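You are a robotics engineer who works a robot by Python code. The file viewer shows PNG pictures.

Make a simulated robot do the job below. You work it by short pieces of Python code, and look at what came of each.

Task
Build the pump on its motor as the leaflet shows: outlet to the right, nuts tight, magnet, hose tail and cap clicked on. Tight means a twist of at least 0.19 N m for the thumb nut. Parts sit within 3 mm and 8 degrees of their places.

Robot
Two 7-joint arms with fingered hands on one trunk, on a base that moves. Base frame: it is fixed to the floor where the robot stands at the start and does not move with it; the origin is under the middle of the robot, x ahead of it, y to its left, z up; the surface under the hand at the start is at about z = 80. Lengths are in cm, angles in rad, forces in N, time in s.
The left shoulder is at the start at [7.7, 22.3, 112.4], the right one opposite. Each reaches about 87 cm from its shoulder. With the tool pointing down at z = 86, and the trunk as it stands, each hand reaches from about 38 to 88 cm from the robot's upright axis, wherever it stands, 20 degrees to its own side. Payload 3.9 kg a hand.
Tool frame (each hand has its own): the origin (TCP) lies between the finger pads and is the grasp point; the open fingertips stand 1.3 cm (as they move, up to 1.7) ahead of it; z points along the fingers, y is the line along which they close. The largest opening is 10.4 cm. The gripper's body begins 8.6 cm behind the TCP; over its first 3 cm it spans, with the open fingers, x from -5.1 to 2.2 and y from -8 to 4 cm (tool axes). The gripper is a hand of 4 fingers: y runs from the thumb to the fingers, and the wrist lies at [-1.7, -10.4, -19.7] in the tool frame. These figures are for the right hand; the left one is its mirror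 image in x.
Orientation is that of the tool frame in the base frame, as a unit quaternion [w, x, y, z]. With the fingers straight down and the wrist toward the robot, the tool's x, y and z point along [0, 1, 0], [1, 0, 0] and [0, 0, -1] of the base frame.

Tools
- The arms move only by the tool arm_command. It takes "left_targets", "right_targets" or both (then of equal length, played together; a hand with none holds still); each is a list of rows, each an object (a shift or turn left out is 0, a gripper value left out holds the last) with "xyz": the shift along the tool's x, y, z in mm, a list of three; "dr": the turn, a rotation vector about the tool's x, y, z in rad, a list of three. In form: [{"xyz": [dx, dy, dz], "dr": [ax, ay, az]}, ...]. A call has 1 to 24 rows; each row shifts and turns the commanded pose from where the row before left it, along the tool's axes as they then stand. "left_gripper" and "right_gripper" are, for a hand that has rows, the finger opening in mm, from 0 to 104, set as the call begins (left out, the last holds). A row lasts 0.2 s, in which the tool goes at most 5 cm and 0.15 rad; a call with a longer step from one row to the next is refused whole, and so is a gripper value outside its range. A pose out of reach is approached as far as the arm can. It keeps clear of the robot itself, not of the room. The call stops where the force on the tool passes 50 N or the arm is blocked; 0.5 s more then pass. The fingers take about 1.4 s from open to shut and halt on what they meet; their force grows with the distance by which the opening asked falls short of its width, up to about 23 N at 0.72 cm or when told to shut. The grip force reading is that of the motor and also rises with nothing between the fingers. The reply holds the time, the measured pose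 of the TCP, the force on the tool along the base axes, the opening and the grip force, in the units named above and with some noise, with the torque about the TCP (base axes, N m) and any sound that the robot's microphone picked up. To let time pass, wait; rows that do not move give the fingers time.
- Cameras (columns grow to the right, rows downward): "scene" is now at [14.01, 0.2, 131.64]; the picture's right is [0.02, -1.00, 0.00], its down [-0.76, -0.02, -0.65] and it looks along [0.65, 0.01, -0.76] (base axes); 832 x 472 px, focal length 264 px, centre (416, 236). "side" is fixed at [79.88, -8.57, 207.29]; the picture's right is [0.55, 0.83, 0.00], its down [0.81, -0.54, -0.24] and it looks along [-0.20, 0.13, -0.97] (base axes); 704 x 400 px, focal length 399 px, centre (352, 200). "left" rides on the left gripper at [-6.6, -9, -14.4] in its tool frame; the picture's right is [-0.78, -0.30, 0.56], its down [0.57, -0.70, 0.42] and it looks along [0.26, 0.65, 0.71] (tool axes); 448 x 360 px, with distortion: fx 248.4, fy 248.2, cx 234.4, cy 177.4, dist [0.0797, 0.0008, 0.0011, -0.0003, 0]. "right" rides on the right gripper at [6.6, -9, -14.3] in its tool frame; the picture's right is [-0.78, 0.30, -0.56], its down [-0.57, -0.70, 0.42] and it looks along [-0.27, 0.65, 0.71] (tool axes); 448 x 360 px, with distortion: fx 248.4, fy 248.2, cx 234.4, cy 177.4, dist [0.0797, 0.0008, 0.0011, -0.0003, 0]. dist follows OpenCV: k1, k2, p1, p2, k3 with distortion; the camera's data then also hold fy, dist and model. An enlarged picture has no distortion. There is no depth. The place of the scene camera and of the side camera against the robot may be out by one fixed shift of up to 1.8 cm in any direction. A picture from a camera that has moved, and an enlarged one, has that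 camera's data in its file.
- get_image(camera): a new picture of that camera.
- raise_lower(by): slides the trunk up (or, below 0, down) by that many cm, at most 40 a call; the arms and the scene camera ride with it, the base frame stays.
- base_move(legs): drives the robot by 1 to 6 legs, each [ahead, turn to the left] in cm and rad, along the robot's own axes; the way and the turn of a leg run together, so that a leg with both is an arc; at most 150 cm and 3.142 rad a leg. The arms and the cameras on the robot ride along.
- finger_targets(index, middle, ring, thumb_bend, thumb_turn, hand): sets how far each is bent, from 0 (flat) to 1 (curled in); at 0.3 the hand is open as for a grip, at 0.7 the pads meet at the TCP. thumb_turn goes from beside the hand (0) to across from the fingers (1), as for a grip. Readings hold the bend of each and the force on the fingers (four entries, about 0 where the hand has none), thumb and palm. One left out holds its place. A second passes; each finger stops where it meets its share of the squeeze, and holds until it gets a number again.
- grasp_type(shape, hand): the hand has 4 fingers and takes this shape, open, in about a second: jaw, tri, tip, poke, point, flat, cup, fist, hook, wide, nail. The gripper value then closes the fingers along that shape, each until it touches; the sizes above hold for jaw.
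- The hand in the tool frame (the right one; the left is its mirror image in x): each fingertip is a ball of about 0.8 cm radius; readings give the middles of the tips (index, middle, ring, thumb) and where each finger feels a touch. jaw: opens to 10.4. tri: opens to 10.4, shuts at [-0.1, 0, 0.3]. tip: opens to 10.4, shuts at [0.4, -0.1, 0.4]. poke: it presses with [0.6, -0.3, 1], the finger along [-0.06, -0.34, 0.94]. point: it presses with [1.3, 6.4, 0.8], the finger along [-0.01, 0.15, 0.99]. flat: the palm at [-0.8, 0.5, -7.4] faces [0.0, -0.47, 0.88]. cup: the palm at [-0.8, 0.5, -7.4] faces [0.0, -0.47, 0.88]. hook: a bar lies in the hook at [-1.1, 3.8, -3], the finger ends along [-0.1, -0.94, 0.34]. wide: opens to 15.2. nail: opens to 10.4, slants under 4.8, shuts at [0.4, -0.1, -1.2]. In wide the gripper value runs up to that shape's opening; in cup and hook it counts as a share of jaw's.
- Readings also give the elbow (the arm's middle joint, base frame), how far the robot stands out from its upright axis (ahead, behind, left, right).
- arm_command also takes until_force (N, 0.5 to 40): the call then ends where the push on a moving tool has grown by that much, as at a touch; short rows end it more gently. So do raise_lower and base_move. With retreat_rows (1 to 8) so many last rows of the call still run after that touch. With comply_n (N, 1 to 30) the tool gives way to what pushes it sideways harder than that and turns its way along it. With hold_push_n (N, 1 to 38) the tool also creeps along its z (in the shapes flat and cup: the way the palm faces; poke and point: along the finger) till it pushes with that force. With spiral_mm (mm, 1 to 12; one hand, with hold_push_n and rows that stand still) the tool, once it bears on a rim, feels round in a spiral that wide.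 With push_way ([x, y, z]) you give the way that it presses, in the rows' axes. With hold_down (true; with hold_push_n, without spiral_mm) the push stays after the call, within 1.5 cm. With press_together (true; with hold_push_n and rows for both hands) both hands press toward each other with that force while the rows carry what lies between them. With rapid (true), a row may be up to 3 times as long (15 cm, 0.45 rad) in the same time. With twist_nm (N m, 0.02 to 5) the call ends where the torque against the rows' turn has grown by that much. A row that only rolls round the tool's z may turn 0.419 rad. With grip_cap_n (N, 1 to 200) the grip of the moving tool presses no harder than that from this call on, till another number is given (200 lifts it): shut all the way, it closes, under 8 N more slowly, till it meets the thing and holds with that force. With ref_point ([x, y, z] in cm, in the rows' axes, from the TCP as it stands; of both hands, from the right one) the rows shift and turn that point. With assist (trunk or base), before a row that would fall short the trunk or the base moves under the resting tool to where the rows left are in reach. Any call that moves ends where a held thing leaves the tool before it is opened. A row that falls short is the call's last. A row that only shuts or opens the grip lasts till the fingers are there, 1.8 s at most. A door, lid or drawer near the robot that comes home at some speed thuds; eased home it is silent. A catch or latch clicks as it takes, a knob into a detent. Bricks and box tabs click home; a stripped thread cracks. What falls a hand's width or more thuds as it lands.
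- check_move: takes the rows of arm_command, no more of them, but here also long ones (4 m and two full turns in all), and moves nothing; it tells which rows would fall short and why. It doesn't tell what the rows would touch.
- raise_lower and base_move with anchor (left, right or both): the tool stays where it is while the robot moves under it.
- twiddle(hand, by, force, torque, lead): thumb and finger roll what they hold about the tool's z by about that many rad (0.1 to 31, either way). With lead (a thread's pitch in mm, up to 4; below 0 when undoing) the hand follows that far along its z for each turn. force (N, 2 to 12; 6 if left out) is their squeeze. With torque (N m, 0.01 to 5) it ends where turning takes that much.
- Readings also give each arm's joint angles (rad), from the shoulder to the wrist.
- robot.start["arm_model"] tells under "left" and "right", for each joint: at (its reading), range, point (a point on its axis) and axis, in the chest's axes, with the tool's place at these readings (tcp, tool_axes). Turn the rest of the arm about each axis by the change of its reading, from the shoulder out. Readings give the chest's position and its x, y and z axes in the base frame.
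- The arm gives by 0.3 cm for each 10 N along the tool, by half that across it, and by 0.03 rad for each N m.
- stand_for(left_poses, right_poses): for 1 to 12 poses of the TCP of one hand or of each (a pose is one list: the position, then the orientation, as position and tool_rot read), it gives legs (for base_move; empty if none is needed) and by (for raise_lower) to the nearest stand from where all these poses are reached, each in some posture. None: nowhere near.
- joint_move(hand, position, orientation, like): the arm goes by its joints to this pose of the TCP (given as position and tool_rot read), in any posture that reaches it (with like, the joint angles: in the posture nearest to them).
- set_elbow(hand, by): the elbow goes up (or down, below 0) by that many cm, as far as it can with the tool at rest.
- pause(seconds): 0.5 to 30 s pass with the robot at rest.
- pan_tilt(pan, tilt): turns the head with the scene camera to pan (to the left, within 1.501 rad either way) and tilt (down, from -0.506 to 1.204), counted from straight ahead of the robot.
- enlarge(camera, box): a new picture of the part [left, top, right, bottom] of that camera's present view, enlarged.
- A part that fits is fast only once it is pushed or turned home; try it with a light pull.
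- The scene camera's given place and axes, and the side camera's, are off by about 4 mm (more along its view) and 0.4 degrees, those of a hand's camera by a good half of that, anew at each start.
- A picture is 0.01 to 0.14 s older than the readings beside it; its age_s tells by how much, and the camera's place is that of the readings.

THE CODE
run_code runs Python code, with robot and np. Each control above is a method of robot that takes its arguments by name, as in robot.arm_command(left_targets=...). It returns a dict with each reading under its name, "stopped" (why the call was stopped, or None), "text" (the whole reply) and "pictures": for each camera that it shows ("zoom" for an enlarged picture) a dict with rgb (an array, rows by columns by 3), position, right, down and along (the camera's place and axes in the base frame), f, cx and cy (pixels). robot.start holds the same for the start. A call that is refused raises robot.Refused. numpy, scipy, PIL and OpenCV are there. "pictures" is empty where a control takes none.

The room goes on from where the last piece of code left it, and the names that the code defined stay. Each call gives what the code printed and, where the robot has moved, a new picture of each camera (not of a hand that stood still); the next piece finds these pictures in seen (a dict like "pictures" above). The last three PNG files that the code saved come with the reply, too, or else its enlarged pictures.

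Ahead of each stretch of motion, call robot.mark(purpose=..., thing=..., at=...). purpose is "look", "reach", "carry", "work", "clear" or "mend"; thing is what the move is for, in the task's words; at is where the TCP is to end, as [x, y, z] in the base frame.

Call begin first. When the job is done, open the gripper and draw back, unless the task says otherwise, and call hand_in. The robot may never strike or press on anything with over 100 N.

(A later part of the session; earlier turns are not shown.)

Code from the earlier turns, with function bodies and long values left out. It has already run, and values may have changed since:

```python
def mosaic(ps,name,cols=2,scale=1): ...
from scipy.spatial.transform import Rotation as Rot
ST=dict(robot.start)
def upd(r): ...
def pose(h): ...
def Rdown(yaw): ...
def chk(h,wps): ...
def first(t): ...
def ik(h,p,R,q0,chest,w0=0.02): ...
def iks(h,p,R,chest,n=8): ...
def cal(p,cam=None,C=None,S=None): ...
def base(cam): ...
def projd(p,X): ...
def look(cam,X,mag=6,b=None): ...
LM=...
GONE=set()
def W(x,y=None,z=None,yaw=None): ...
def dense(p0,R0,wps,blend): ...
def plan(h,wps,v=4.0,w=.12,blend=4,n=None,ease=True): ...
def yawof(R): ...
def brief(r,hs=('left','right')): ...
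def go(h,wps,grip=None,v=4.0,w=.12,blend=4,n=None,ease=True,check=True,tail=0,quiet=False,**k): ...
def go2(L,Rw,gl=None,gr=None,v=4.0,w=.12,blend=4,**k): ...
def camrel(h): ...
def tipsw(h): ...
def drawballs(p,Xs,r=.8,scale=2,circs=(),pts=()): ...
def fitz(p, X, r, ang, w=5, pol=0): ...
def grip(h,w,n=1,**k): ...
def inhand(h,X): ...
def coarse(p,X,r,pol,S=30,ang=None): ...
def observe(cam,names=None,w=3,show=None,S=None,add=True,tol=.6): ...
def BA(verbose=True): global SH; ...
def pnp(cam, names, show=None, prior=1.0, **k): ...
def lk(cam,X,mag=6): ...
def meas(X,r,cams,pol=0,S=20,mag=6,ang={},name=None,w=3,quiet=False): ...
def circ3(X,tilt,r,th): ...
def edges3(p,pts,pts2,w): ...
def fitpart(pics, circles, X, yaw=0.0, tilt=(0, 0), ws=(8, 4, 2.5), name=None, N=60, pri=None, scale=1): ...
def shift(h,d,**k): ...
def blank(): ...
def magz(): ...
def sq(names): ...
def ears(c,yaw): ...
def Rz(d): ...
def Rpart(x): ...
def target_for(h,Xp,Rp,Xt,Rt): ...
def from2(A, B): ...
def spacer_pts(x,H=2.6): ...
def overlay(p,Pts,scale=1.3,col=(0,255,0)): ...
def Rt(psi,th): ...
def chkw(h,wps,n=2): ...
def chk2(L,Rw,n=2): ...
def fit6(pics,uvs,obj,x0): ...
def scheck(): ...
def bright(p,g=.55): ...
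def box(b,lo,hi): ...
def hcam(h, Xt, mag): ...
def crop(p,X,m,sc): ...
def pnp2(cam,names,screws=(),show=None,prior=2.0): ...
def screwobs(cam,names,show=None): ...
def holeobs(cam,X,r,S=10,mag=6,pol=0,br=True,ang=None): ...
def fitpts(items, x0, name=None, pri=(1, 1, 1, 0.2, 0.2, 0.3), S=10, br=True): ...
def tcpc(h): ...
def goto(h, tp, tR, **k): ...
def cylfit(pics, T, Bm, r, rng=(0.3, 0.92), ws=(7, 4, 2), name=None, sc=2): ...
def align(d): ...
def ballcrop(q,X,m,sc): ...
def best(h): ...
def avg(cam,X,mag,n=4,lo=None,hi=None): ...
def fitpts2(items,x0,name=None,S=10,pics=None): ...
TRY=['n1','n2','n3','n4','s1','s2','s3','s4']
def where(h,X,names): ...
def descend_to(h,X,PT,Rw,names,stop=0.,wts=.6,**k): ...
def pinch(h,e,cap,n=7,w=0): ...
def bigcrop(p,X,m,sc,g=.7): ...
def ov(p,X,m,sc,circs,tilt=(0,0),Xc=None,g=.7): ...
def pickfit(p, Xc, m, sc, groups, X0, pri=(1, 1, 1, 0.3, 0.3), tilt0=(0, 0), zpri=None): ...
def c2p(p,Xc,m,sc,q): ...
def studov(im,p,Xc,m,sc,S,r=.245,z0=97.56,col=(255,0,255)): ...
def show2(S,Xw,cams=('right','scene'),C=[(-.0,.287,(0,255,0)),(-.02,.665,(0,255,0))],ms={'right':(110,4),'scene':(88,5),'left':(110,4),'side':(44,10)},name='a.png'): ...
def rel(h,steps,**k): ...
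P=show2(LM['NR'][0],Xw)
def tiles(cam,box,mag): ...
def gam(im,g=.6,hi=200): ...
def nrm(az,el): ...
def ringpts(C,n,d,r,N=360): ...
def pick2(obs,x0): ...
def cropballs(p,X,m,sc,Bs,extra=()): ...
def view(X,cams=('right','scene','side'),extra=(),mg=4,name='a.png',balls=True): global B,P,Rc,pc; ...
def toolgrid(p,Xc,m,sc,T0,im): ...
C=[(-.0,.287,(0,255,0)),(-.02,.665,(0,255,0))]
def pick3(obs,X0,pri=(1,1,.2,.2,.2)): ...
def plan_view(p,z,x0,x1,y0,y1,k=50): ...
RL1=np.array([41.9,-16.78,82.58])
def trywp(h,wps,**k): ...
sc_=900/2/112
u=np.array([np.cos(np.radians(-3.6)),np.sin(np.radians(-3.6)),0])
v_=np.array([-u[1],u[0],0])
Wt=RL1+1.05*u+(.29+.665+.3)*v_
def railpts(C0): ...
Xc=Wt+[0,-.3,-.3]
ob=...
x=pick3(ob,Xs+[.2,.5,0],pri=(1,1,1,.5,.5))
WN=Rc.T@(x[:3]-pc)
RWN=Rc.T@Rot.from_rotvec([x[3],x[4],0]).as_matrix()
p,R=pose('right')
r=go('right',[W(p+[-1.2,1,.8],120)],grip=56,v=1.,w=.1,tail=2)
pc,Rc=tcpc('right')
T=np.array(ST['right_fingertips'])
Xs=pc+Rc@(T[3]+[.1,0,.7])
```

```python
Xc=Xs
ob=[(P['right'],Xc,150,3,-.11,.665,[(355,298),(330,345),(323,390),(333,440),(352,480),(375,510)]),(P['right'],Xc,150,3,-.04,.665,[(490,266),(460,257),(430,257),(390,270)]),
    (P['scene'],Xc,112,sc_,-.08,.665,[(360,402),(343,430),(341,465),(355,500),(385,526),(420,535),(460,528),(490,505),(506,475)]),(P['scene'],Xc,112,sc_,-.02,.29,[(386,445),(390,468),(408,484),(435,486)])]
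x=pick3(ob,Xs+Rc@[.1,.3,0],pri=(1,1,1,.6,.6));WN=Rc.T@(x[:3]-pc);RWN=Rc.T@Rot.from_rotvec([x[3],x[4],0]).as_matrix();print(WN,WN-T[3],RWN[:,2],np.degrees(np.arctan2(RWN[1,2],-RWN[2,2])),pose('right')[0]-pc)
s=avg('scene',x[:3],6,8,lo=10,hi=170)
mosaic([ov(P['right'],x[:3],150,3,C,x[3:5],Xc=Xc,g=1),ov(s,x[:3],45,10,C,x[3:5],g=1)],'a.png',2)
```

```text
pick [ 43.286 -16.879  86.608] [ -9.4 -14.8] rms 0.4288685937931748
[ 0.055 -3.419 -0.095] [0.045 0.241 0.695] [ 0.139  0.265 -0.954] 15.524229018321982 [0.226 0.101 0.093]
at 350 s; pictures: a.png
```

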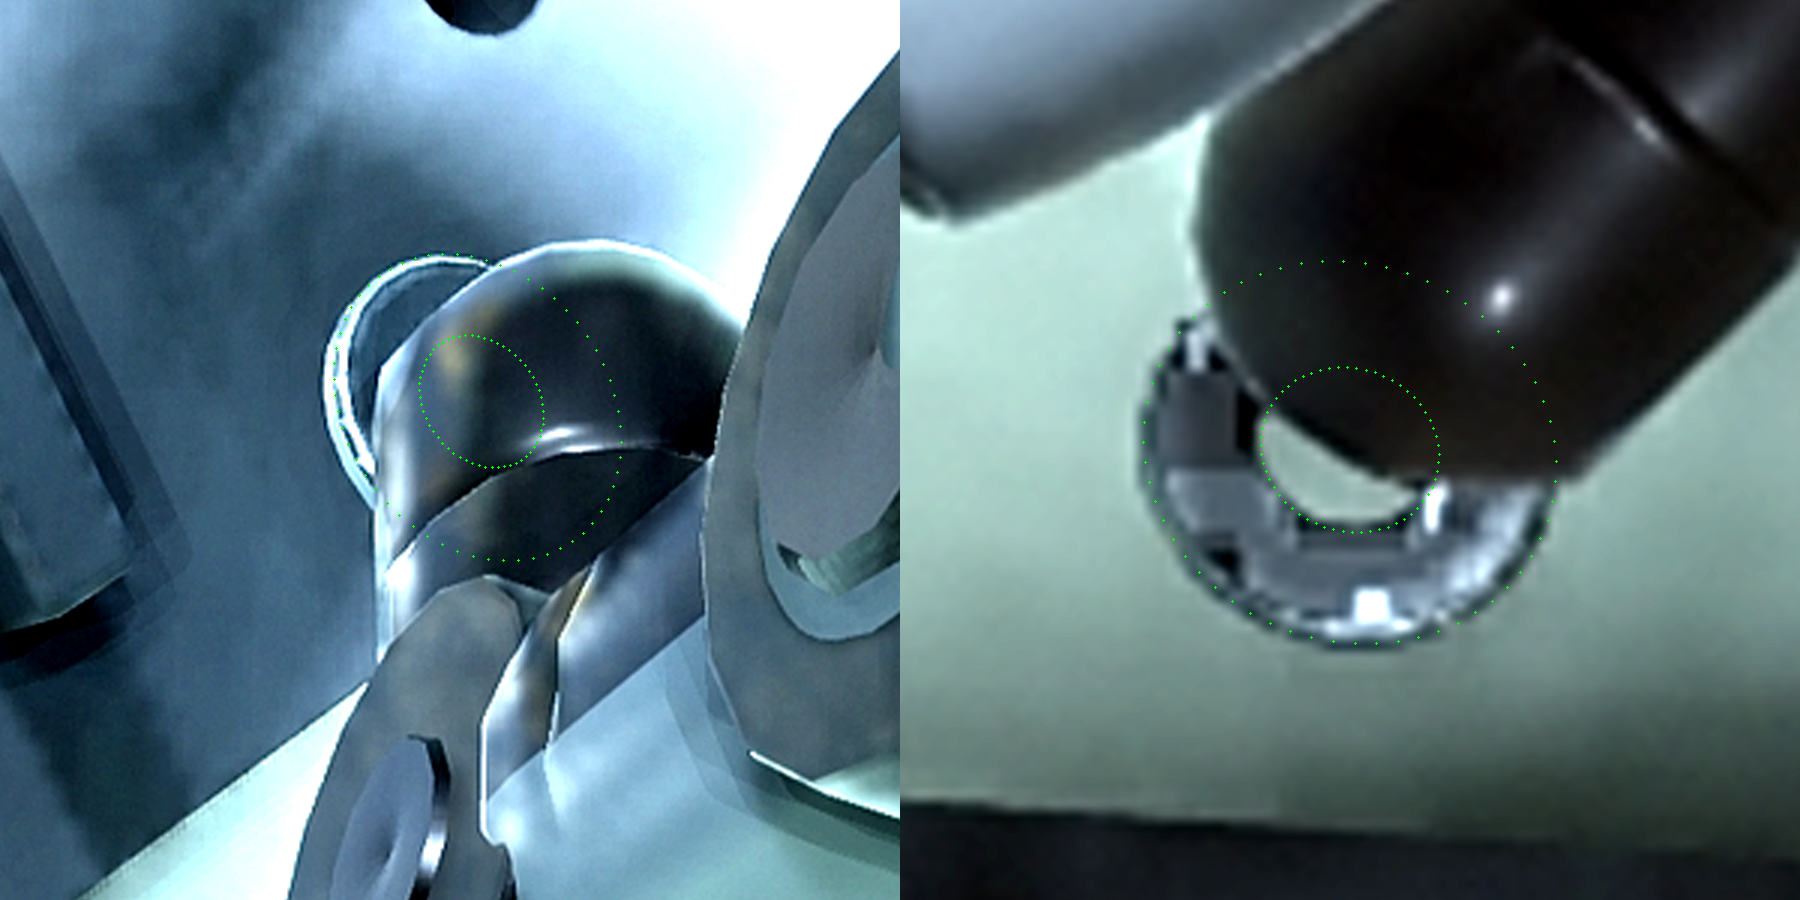

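```python
VX=RL1-1.7*u+.29*v_;print(VX)
p,R=pose('right');WNp=np.array([.05,-4.85,.5]);tp=VX+[0,0,1.5]-R@WNp+(p-pc)
r=go('right',[W(tp+[0,0,1],R),W(tp,R)],grip=80,v=1.2,blend=1,tail=2)
pnp2('right',TRY);pc,Rc=tcpc('right');T=np.array(ST['right_fingertips']);Xs=pc+Rc@(T[3]+[.05,0,.75]);Xc=Xs+[0,0,-.5]
view(Xc,mg=5,cams=('right','scene'),extra=[railpts(RL1)])
```

```text
[ 40.222 -16.384  82.58 ]
t 352.1 stopped None ["right joints allow a turn about the tool's z of: [0.524, -2.618]"] chest [-0.18, -0.12, 112.49]
right [ 37.91 -12.03  84.74] yaw 120.02 z-ax [-0.001  0.002] F [0.1, 0.9, -0.2] M [-0.01, 0.02, 0.04] w 8.1 gf 0.1 [0.0, 0.0, 0.0, 0.1, 0.0, 0.1]
   tips [[1.11, 4.68, 0.49], [-1.11, -0.36, -4.66], [-3.02, -0.66, -5.31], [-0.03, -4.83, 0.29]] bend [0.39, 0.93, 0.95, 0.4, 0.99] q [1.56, 1.36, -1.72, 2.25, 2.26, -0.88, -1.3] [('right_mean force', [-0.09, 0.04, 0.04])]
pnp ['n2'] d [-0.113 -0.106 -0.011] [ 0.1 -0.1  0.1] res sig 0.03
at 352 s; pictures: scene, right, side, a.png
```

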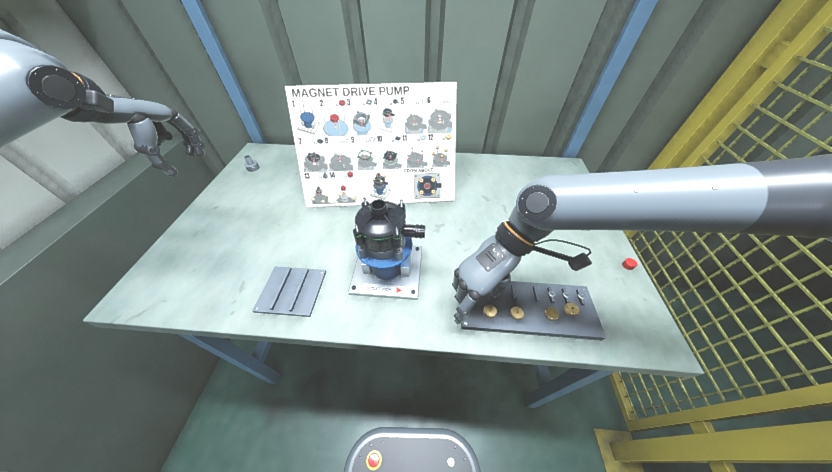

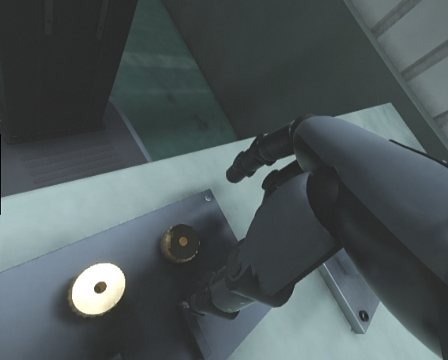

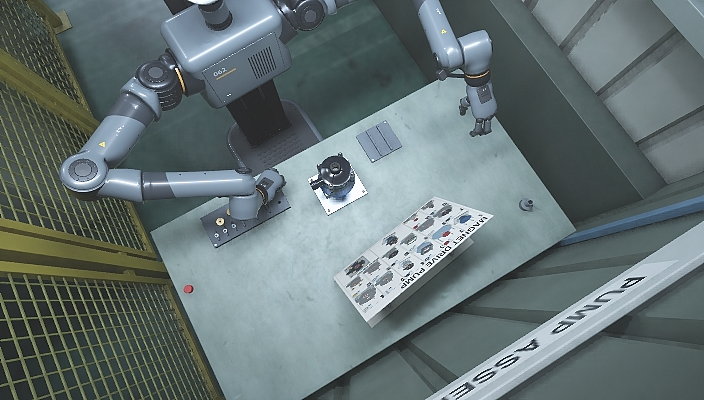

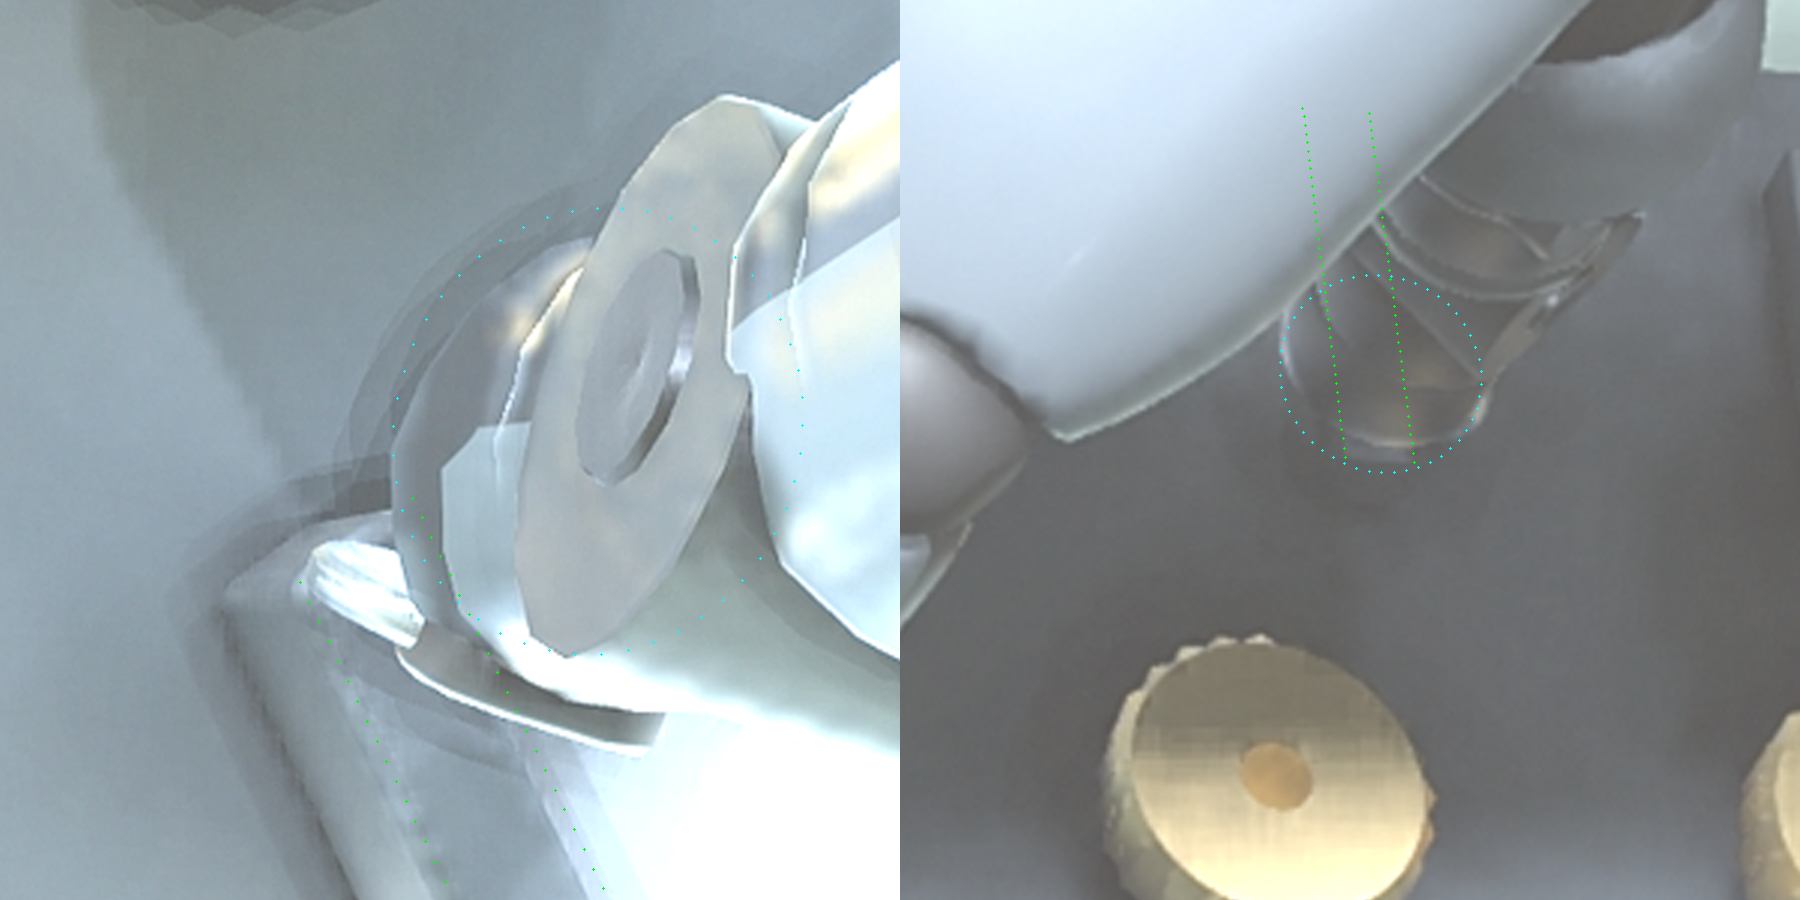

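```python
p,R=pose('right');WNp=np.array([.05,-3.95,.3]);tp=VX+[0,0,1.3]-R@WNp+(p-pc)
r=go('right',[W(tp,R)],grip=64,v=.5,tail=2)
pnp2('right',TRY);pc,Rc=tcpc('right');T=np.array(ST['right_fingertips']);Xs=pc+Rc@(T[3]+[.05,0,.75]);Xc=Xs+[0,0,-.3]
view(Xc,mg=5,cams=('right','scene'),extra=[railpts(RL1)],balls=False)
```

```text
t 353.7 stopped None ["right joints allow a turn about the tool's z of: [0.698, -2.618]"] chest [-0.17, -0.11, 112.49]
right [ 38.67 -12.86  84.24] yaw 120.02 z-ax [-0.001  0.002] F [0.4, -0.1, -0.3] M [0.01, -0.02, 0.01] w 6.42 gf 0.0 [0.0, 0.0, 0.1, 0.0, 0.0, 0.0]
   tips [[1.08, 3.76, -0.13], [-1.09, -0.34, -4.6], [-3.02, -0.66, -5.31], [0.02, -4.07, -0.2]] bend [0.49, 0.93, 0.95, 0.4, 0.99] q [1.54, 1.37, -1.71, 2.22, 2.27, -0.9, -1.33] [('right_mean force', [0.15, -0.09, -0.18])]
pnp ['n2'] d [-0.081 -0.114 -0.002] [ 0.1 -0.1  0.1] res sig 0.03
at 354 s; pictures: scene, right, side, a.png
```

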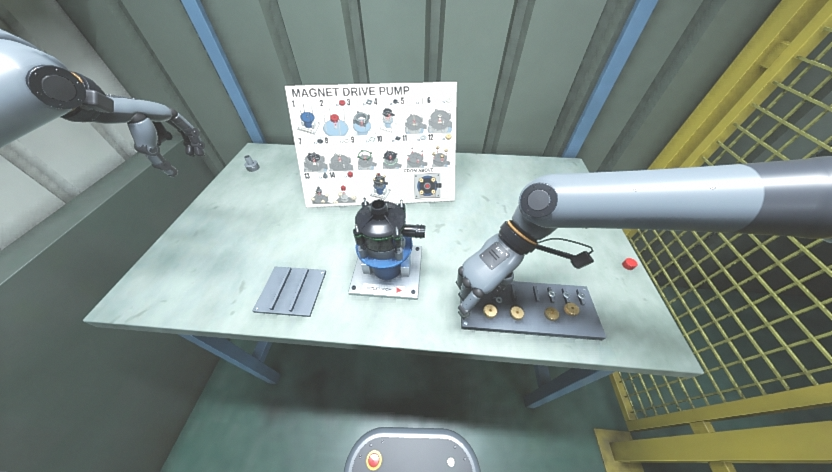

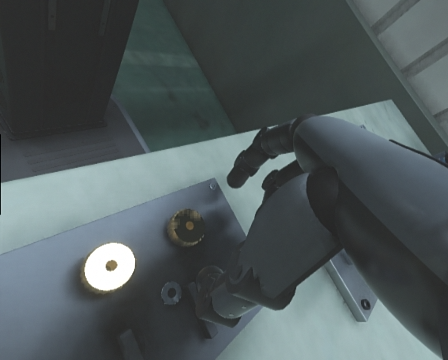

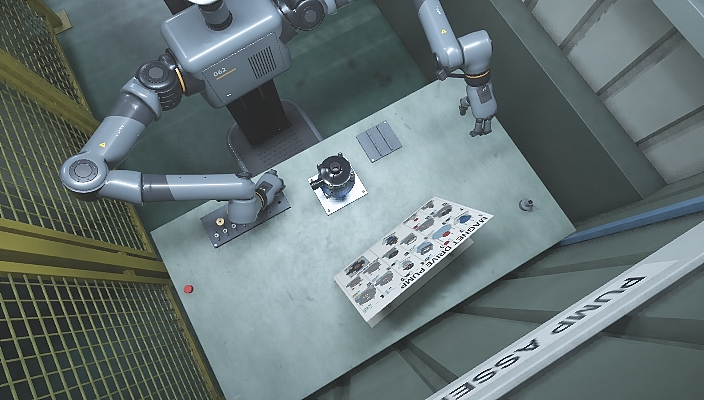

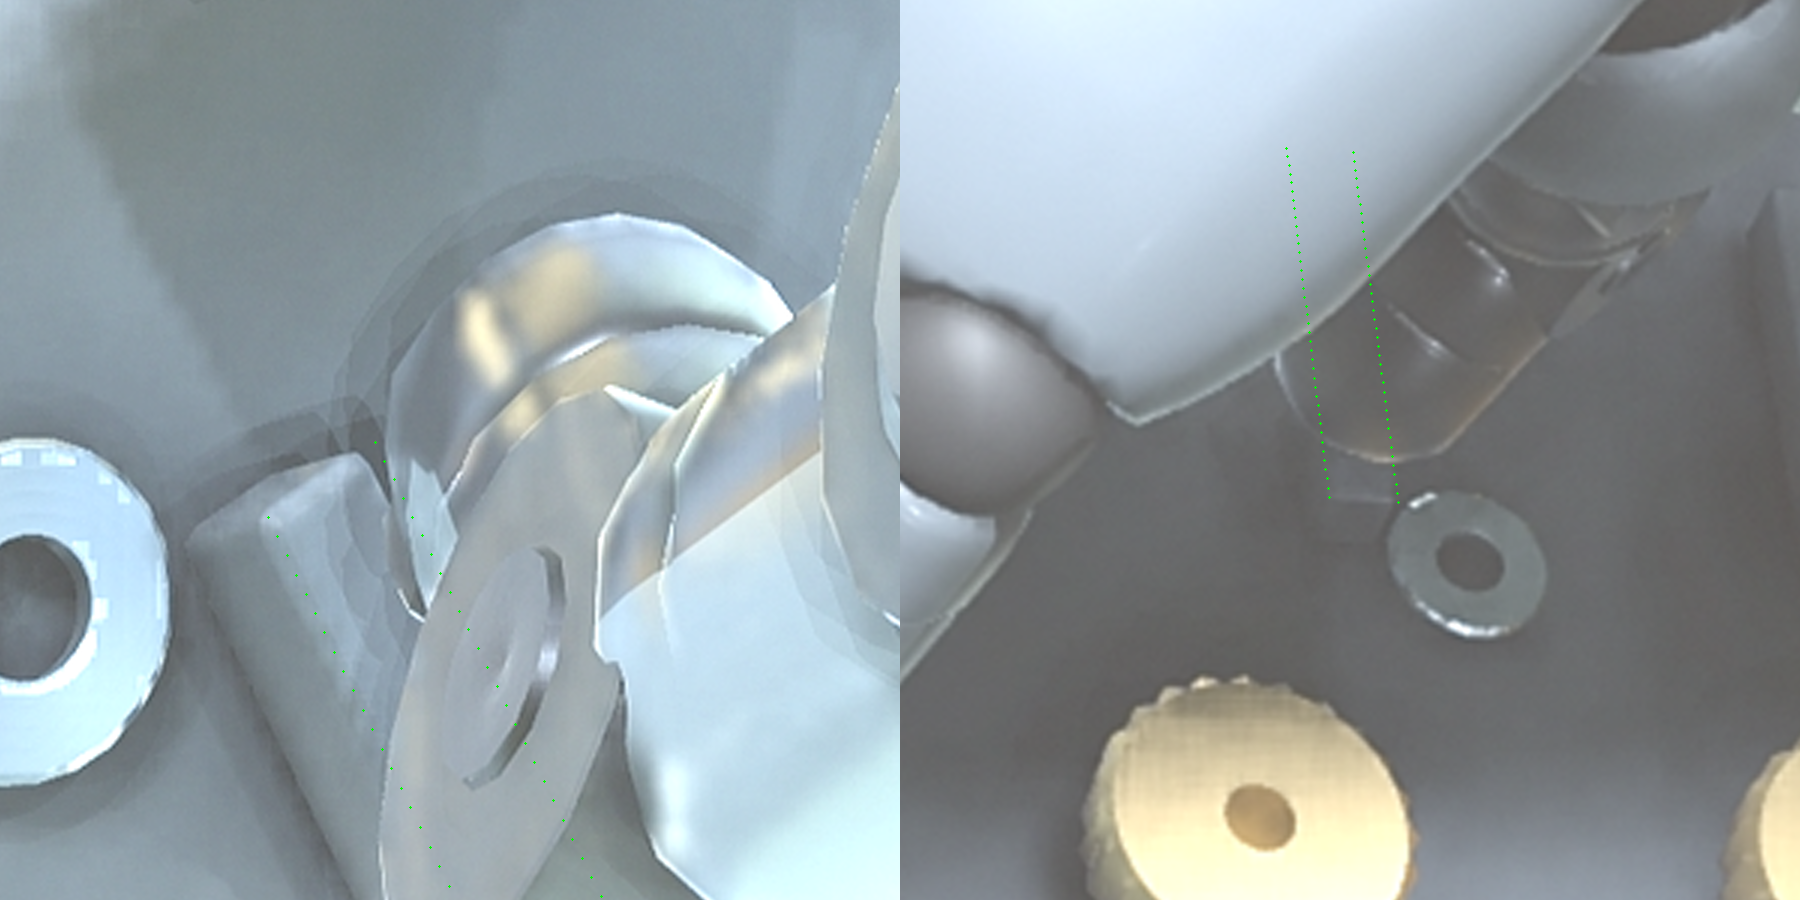

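```python
pnp2('scene',TRY)
Xf=meas(np.array([39.9,-17.85,81.85]),.29,['scene','right'],pol=1,S=25)
LM['fw']=[Xf.copy(),.29,1];GONE.discard('fw');TR2=TRY+['fw']
print((Xf-RL1)@u,(Xf-RL1)@v_)
p,R=pose('right');pc,Rc=tcpc('right')
R6=Rdown(163)@Rot.from_rotvec([-.02,0,0]).as_matrix();PNc=np.array([.32,-.2,-.72])
tp=Xf-R6@PNc+np.array([.2,.08,.05])
wps=[W(p+[.3,-1.5,1.8],130),W(tp+[0,0,4.2],158),W(tp+[0,0,2.3],R6)]
print(trywp('right',wps+[W(tp,R6)],v=1.5,w=.12,blend=1.5))
blank()
```

```text
pnp ['n1', 'n2', 'n4', 's2', 's3', 's4'] d [0.005 0.008 0.004] [-0.1 -0.1 -0.1] res sig 1.16
   scene [ 40.011 -17.721  81.85 ] r 0.281 rms 0.08 n 72
   right [ 39.986 -17.732  81.85 ] r 0.285 rms 0.07 n 72
  -> [ 39.997 -17.725  81.851] gap [0.013 0.013]
-1.8394554427136975 -1.062223393572537
(10, 'every row is in reach')
at 354 s; pictures: scene, side, z.png
```

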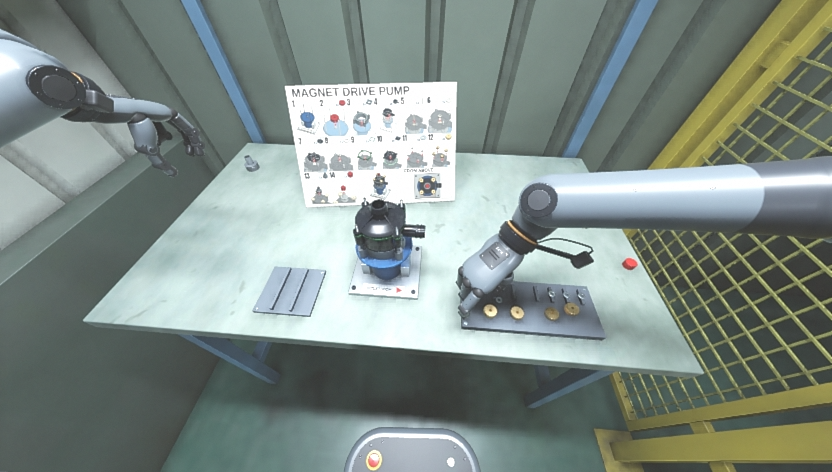

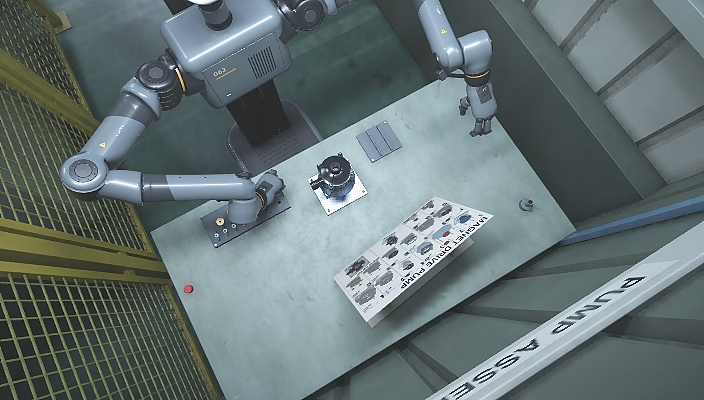

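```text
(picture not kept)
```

```python
R6=Rdown(162)@Rot.from_rotvec([-.02,0,0]).as_matrix();PNc=np.array([.13,-.2,-.72])
tp=Xf-R6@PNc+np.array([.2,.08,.05])
robot.mark(purpose='mend',thing='steel washer',at=tp.tolist())
r=go('right',[W(p+[.3,-1.5,1.8],130),W(tp+[0,0,4.2],158),W(tp+[0,0,2.1],R6)],grip=14,v=1.3,w=.1,blend=1.5,tail=1)
a_,b_=where('right',Xf,TR2)
view(Xf+[0,0,1],mg=4,cams=('right','scene'),extra=[railpts(RL1),ringpts(Xf,np.array([0,0,1.]),0,.66,50)])
```

```text
t 356.1 stopped None ["right joints allow a turn about the tool's z of: [1.571, -1.745]"] chest [-0.01, 0.06, 112.74]
right [ 40.08 -17.48  83.31] yaw 162.09 z-ax [-0.022  0.006] F [-0.7, 0.0, 0.3] M [0.0, 0.01, 0.02] w 1.41 gf 0.1 [0.1, 0.1, 0.1, 0.0, 0.0, 0.0]
   tips [[0.83, 1.37, -1.19], [-1.09, -0.34, -4.6], [-3.02, -0.66, -5.31], [0.1, -1.61, -1.33]] bend [0.73, 0.93, 0.95, 0.5, 1.0] q [1.49, 1.19, -1.66, 1.98, 2.28, -1.39, -1.96] []
pnp ['n1', 'n2', 'n3', 's2', 'fw'] d [-0.046 -0.121  0.061] [ 0.8 -1.1  0.3] res sig 2.58
in tool: cam [-0.039 -0.24   1.447] read [ 0.257 -0.03   1.459]
at 356 s; pictures: scene, right, side, a.png
```

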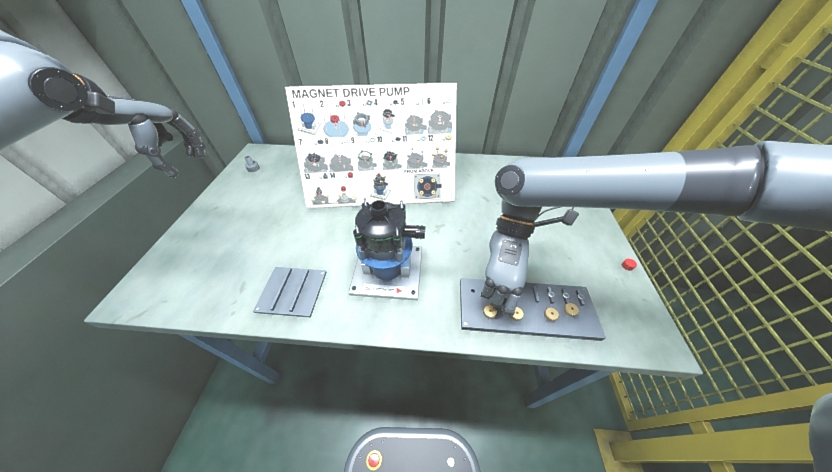

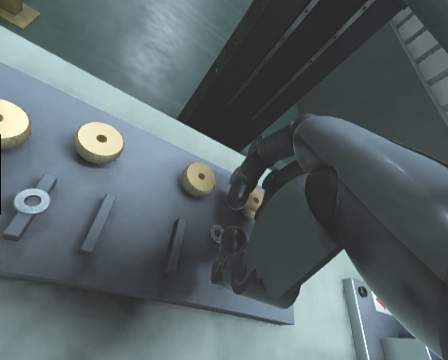

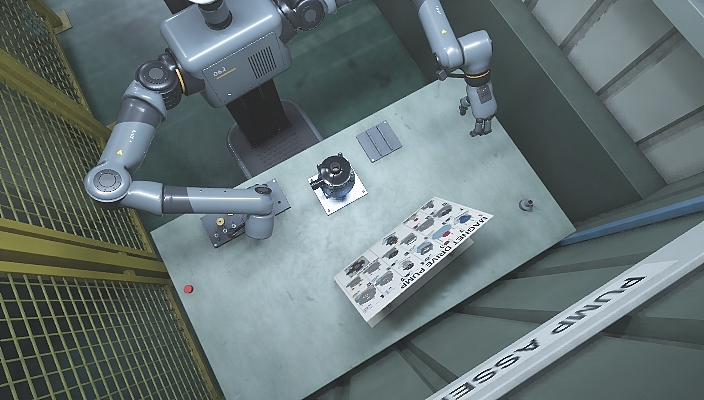

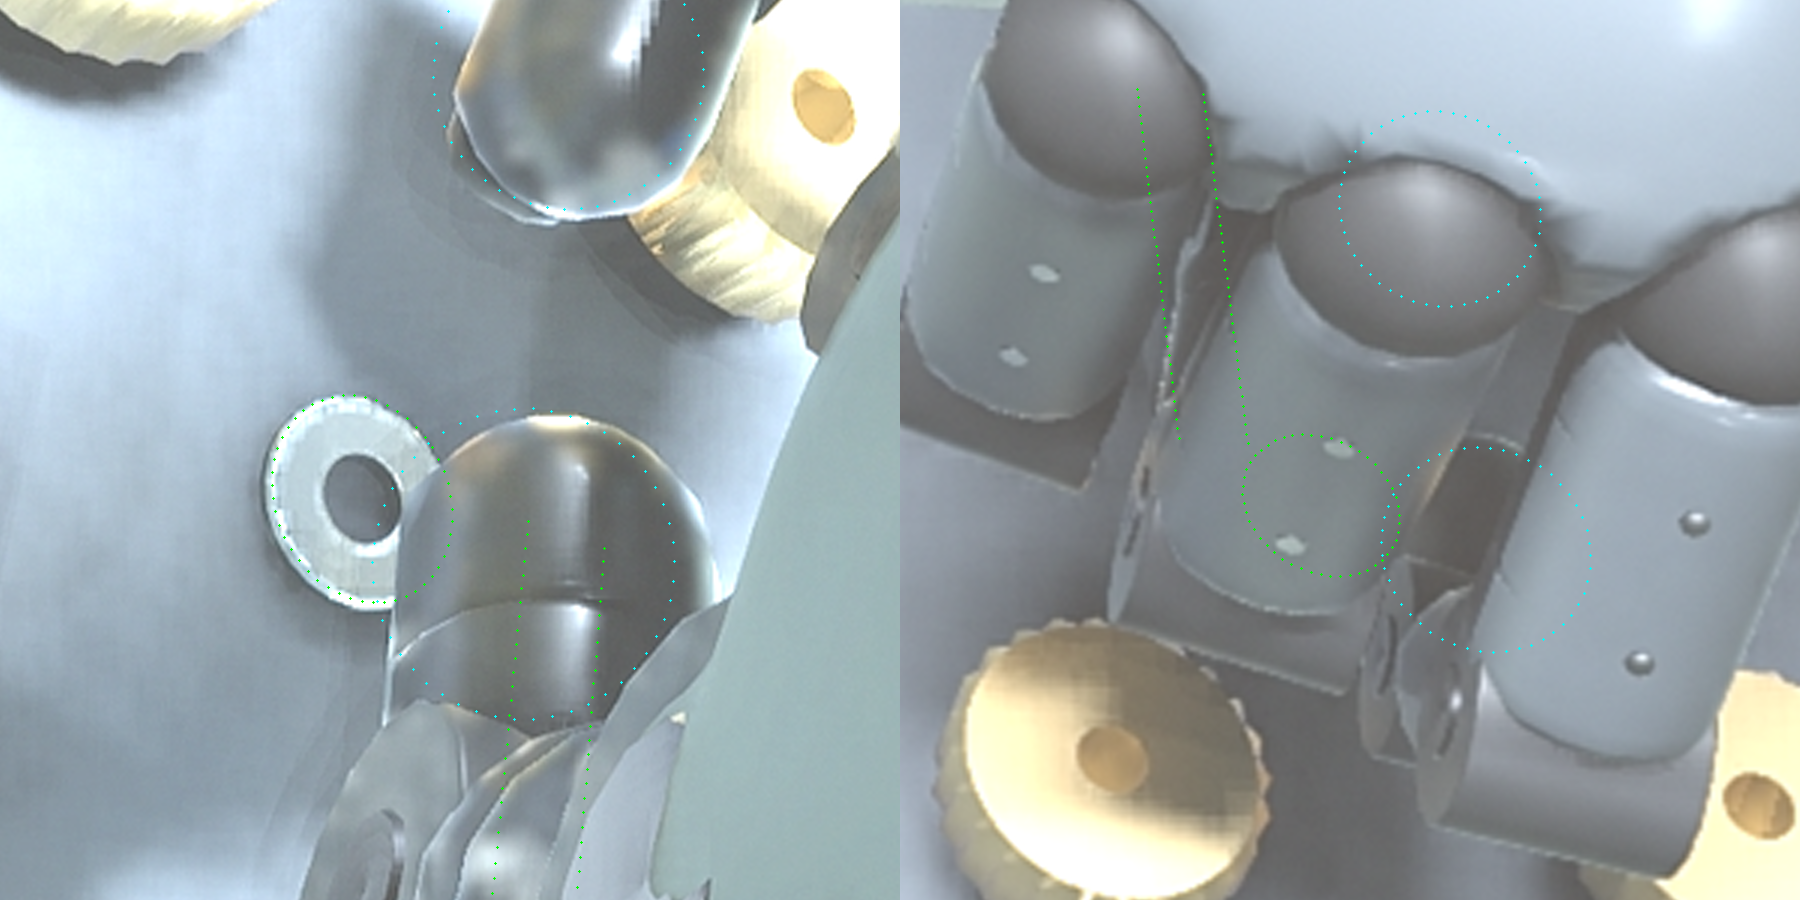

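```python
rows=[{'xyz':[-1.0,-.2,4.]},{'xyz':[-.7,-.2,4.5]},{'xyz':[0,0,4.5]},{'xyz':[0,0,4.]}]+[{'xyz':[0,0,1.5]}]*7
r=upd(robot.arm_command(right_targets=rows,until_force=2.5));brief(r,['right'])
a_,b_=where('right',Xf,TR2)
view(Xf+[0,0,.3],mg=5,cams=('right','side'),extra=[railpts(RL1),ringpts(Xf,np.array([0,0,1.]),0,.66,50)])
```

```text
t 358.5 stopped stopped in row 10 (right hand): the force on the tool changed by as much as was asked; the commanded pose now lies on the row's line, as far along as the tool got ["right joints allow a turn about the tool's z of: [1.571, -1.745]", "stopped in row 10 (right hand): the force on the tool changed by as much as was asked; the commanded pose now lies on the row's line, as far along as the tool got"] chest [-0.04, 0.06, 112.54]
right [ 40.07 -17.28  81.16] yaw 162.02 z-ax [-0.02   0.007] F [0.4, 0.2, 1.1] M [-0.01, 0.03, -0.03] w 1.41 gf 0.1 [0.2, 0.1, 0.1, 0.0, 1.0, 0.0]
   tips [[0.83, 1.37, -1.19], [-1.09, -0.34, -4.6], [-3.02, -0.66, -5.31], [0.1, -1.61, -1.33]] bend [0.73, 0.93, 0.95, 0.5, 1.0] q [1.49, 1.15, -1.7, 1.96, 2.26, -1.35, -1.97] [('right_touch', [None, None, None, [0.44, -1.15, -0.5]])]
pnp ['n2', 'n3', 's2', 'fw'] d [-0.087 -0.032  0.132] [ 2.4 -1.  -0.6] res sig 1.81
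in tool: cam [ 0.197 -0.223 -0.71 ] read [ 0.445 -0.053 -0.692]
at 358 s; pictures: scene, right, side, a.png
```

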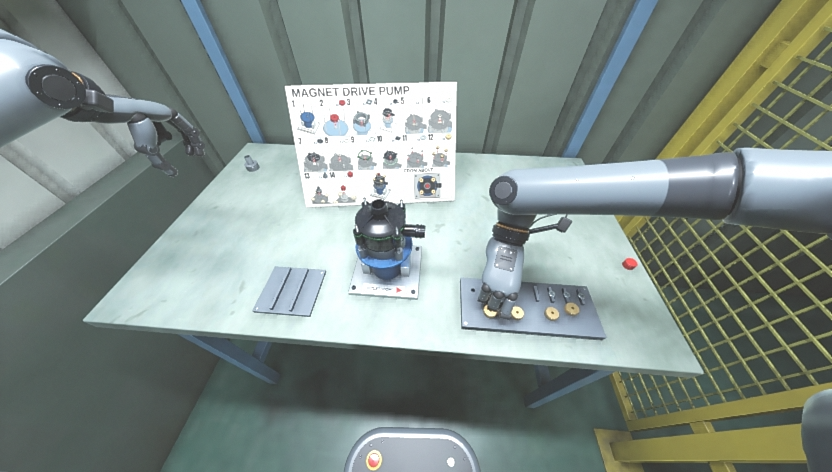

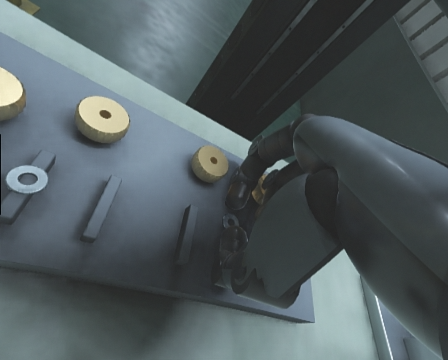

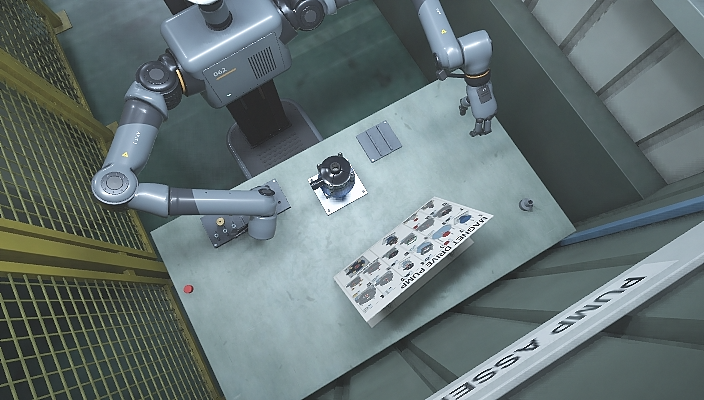

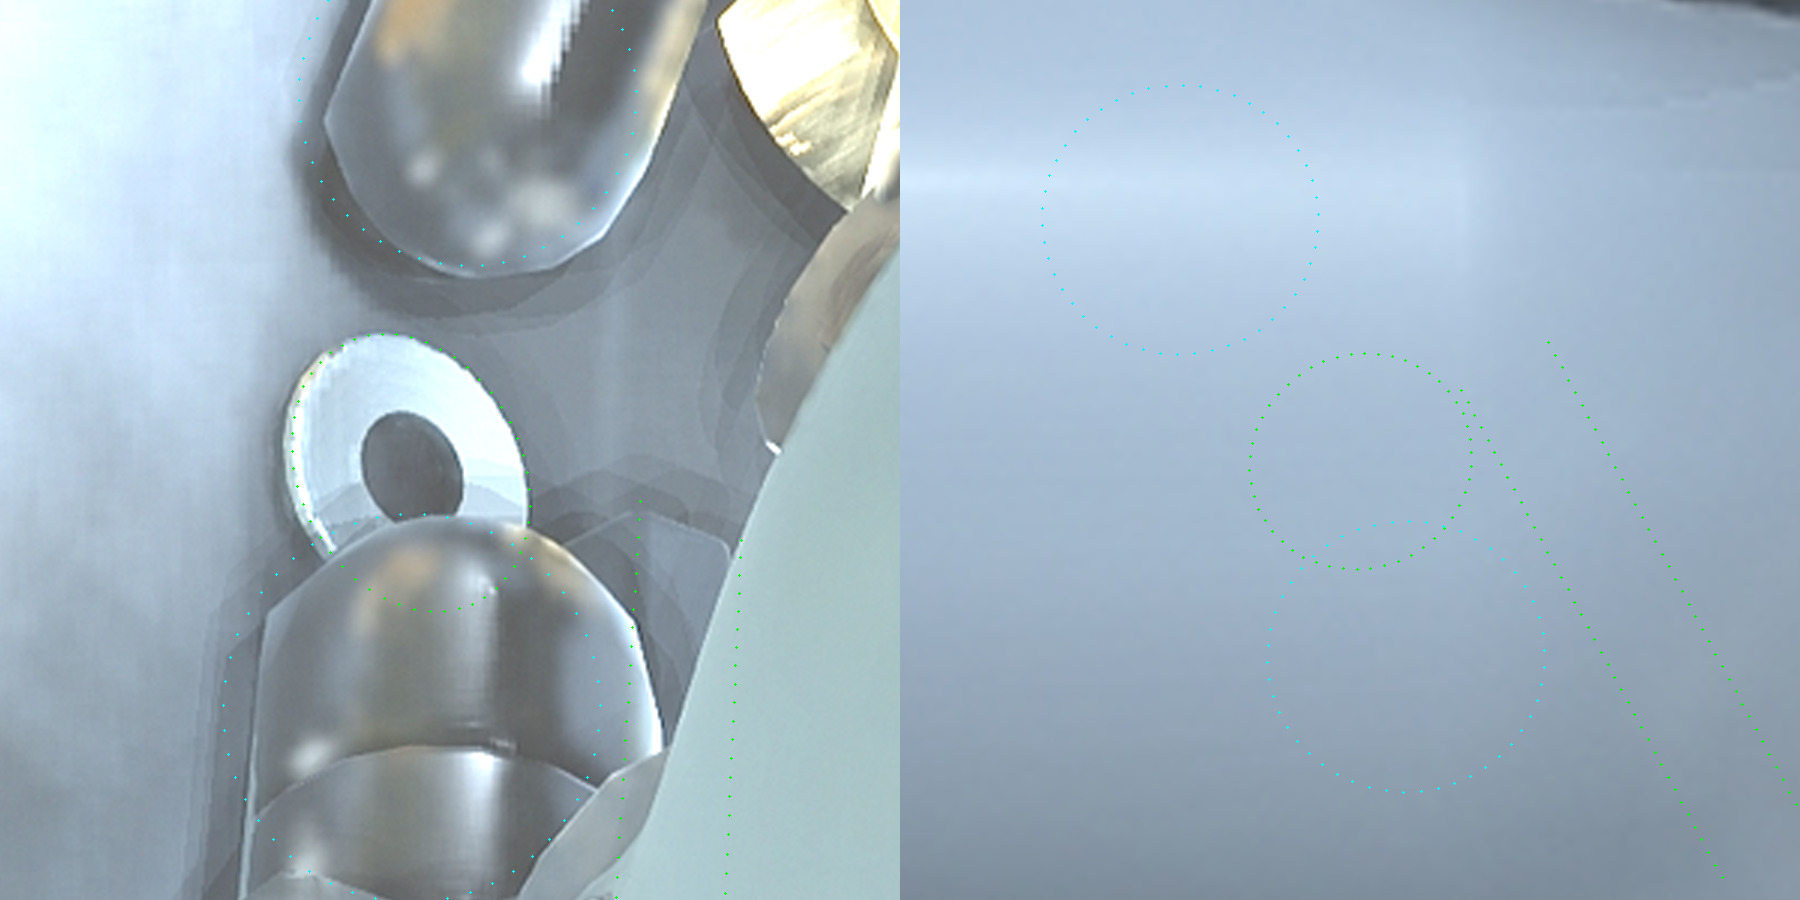

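```python
r=upd(robot.arm_command(right_targets=[{'xyz':[0,0,0]}]*3,hold_push_n=4.5));brief(r,['right'])
r=upd(robot.arm_command(right_targets=[{'xyz':[0,0,0]}]*6,right_gripper=4.,grip_cap_n=6,hold_push_n=4.5));brief(r,['right'])
a_,b_=where('right',Xf,TRY)
view(Xf+[0,0,.3],mg=6,cams=('right',),extra=[railpts(RL1),ringpts(Xf,np.array([0,0,1.]),0,.66,50)])
```

```text
t 359.2 stopped None ["right joints allow a turn about the tool's z of: [1.571, -1.745]"] chest [-0.07, 0.07, 112.56]
right [ 39.97 -17.28  81.15] yaw 162.02 z-ax [-0.019  0.006] F [0.2, -1.5, 4.9] M [-0.05, 0.01, 0.02] w 1.41 gf 0.1 [0.9, 0.0, 0.1, 0.0, 4.2, 0.0]
   tips [[0.83, 1.37, -1.19], [-1.09, -0.34, -4.6], [-3.02, -0.66, -5.31], [0.15, -1.5, -1.33]] bend [0.73, 0.93, 0.95, 0.5, 1.0] q [1.48, 1.15, -1.7, 1.96, 2.26, -1.34, -1.97] [('right_mean force', [0.07, -0.37, 3.09]), ('right_touch', [[0.92, 1.27, -0.28], None, None, [0.51, -1.09, -0.49]])]
t 360.9 stopped None ["right joints allow a turn about the tool's z of: [1.571, -1.745]"] chest [-0.06, 0.07, 112.55]
right [ 39.97 -17.27  81.12] yaw 162.02 z-ax [-0.019  0.006] F [0.3, -0.4, 4.1] M [-0.03, 0.01, -0.07] w 0.8 gf 6.6 [5.7, 0.1, 0.0, 0.0, 8.0, 0.0]
   tips [[0.85, 1.01, -1.18], [-1.11, -0.3, -5.52], [-3.0, -0.74, -6.32], [0.07, -1.31, -1.38]] bend [0.75, 0.99, 1.0, 0.5, 1.0] q [1.48, 1.15, -1.7, 1.96, 2.26, -1.34, -1.97] [('right_mean force', [0.47, -0.92, 4.36]), ('right_touch', [[0.46, 0.62, -0.51], None, None, [0.23, -0.83, -0.58]])]
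pnp ['n2', 'n3', 's2'] d [-0.093 -0.172  0.123] [ 0.5 -1.   1. ] res sig 1.7
in tool: cam [ 0.183 -0.299 -0.757] read [ 0.424 -0.152 -0.734]
at 361 s; pictures: scene, right, side, a.png
```

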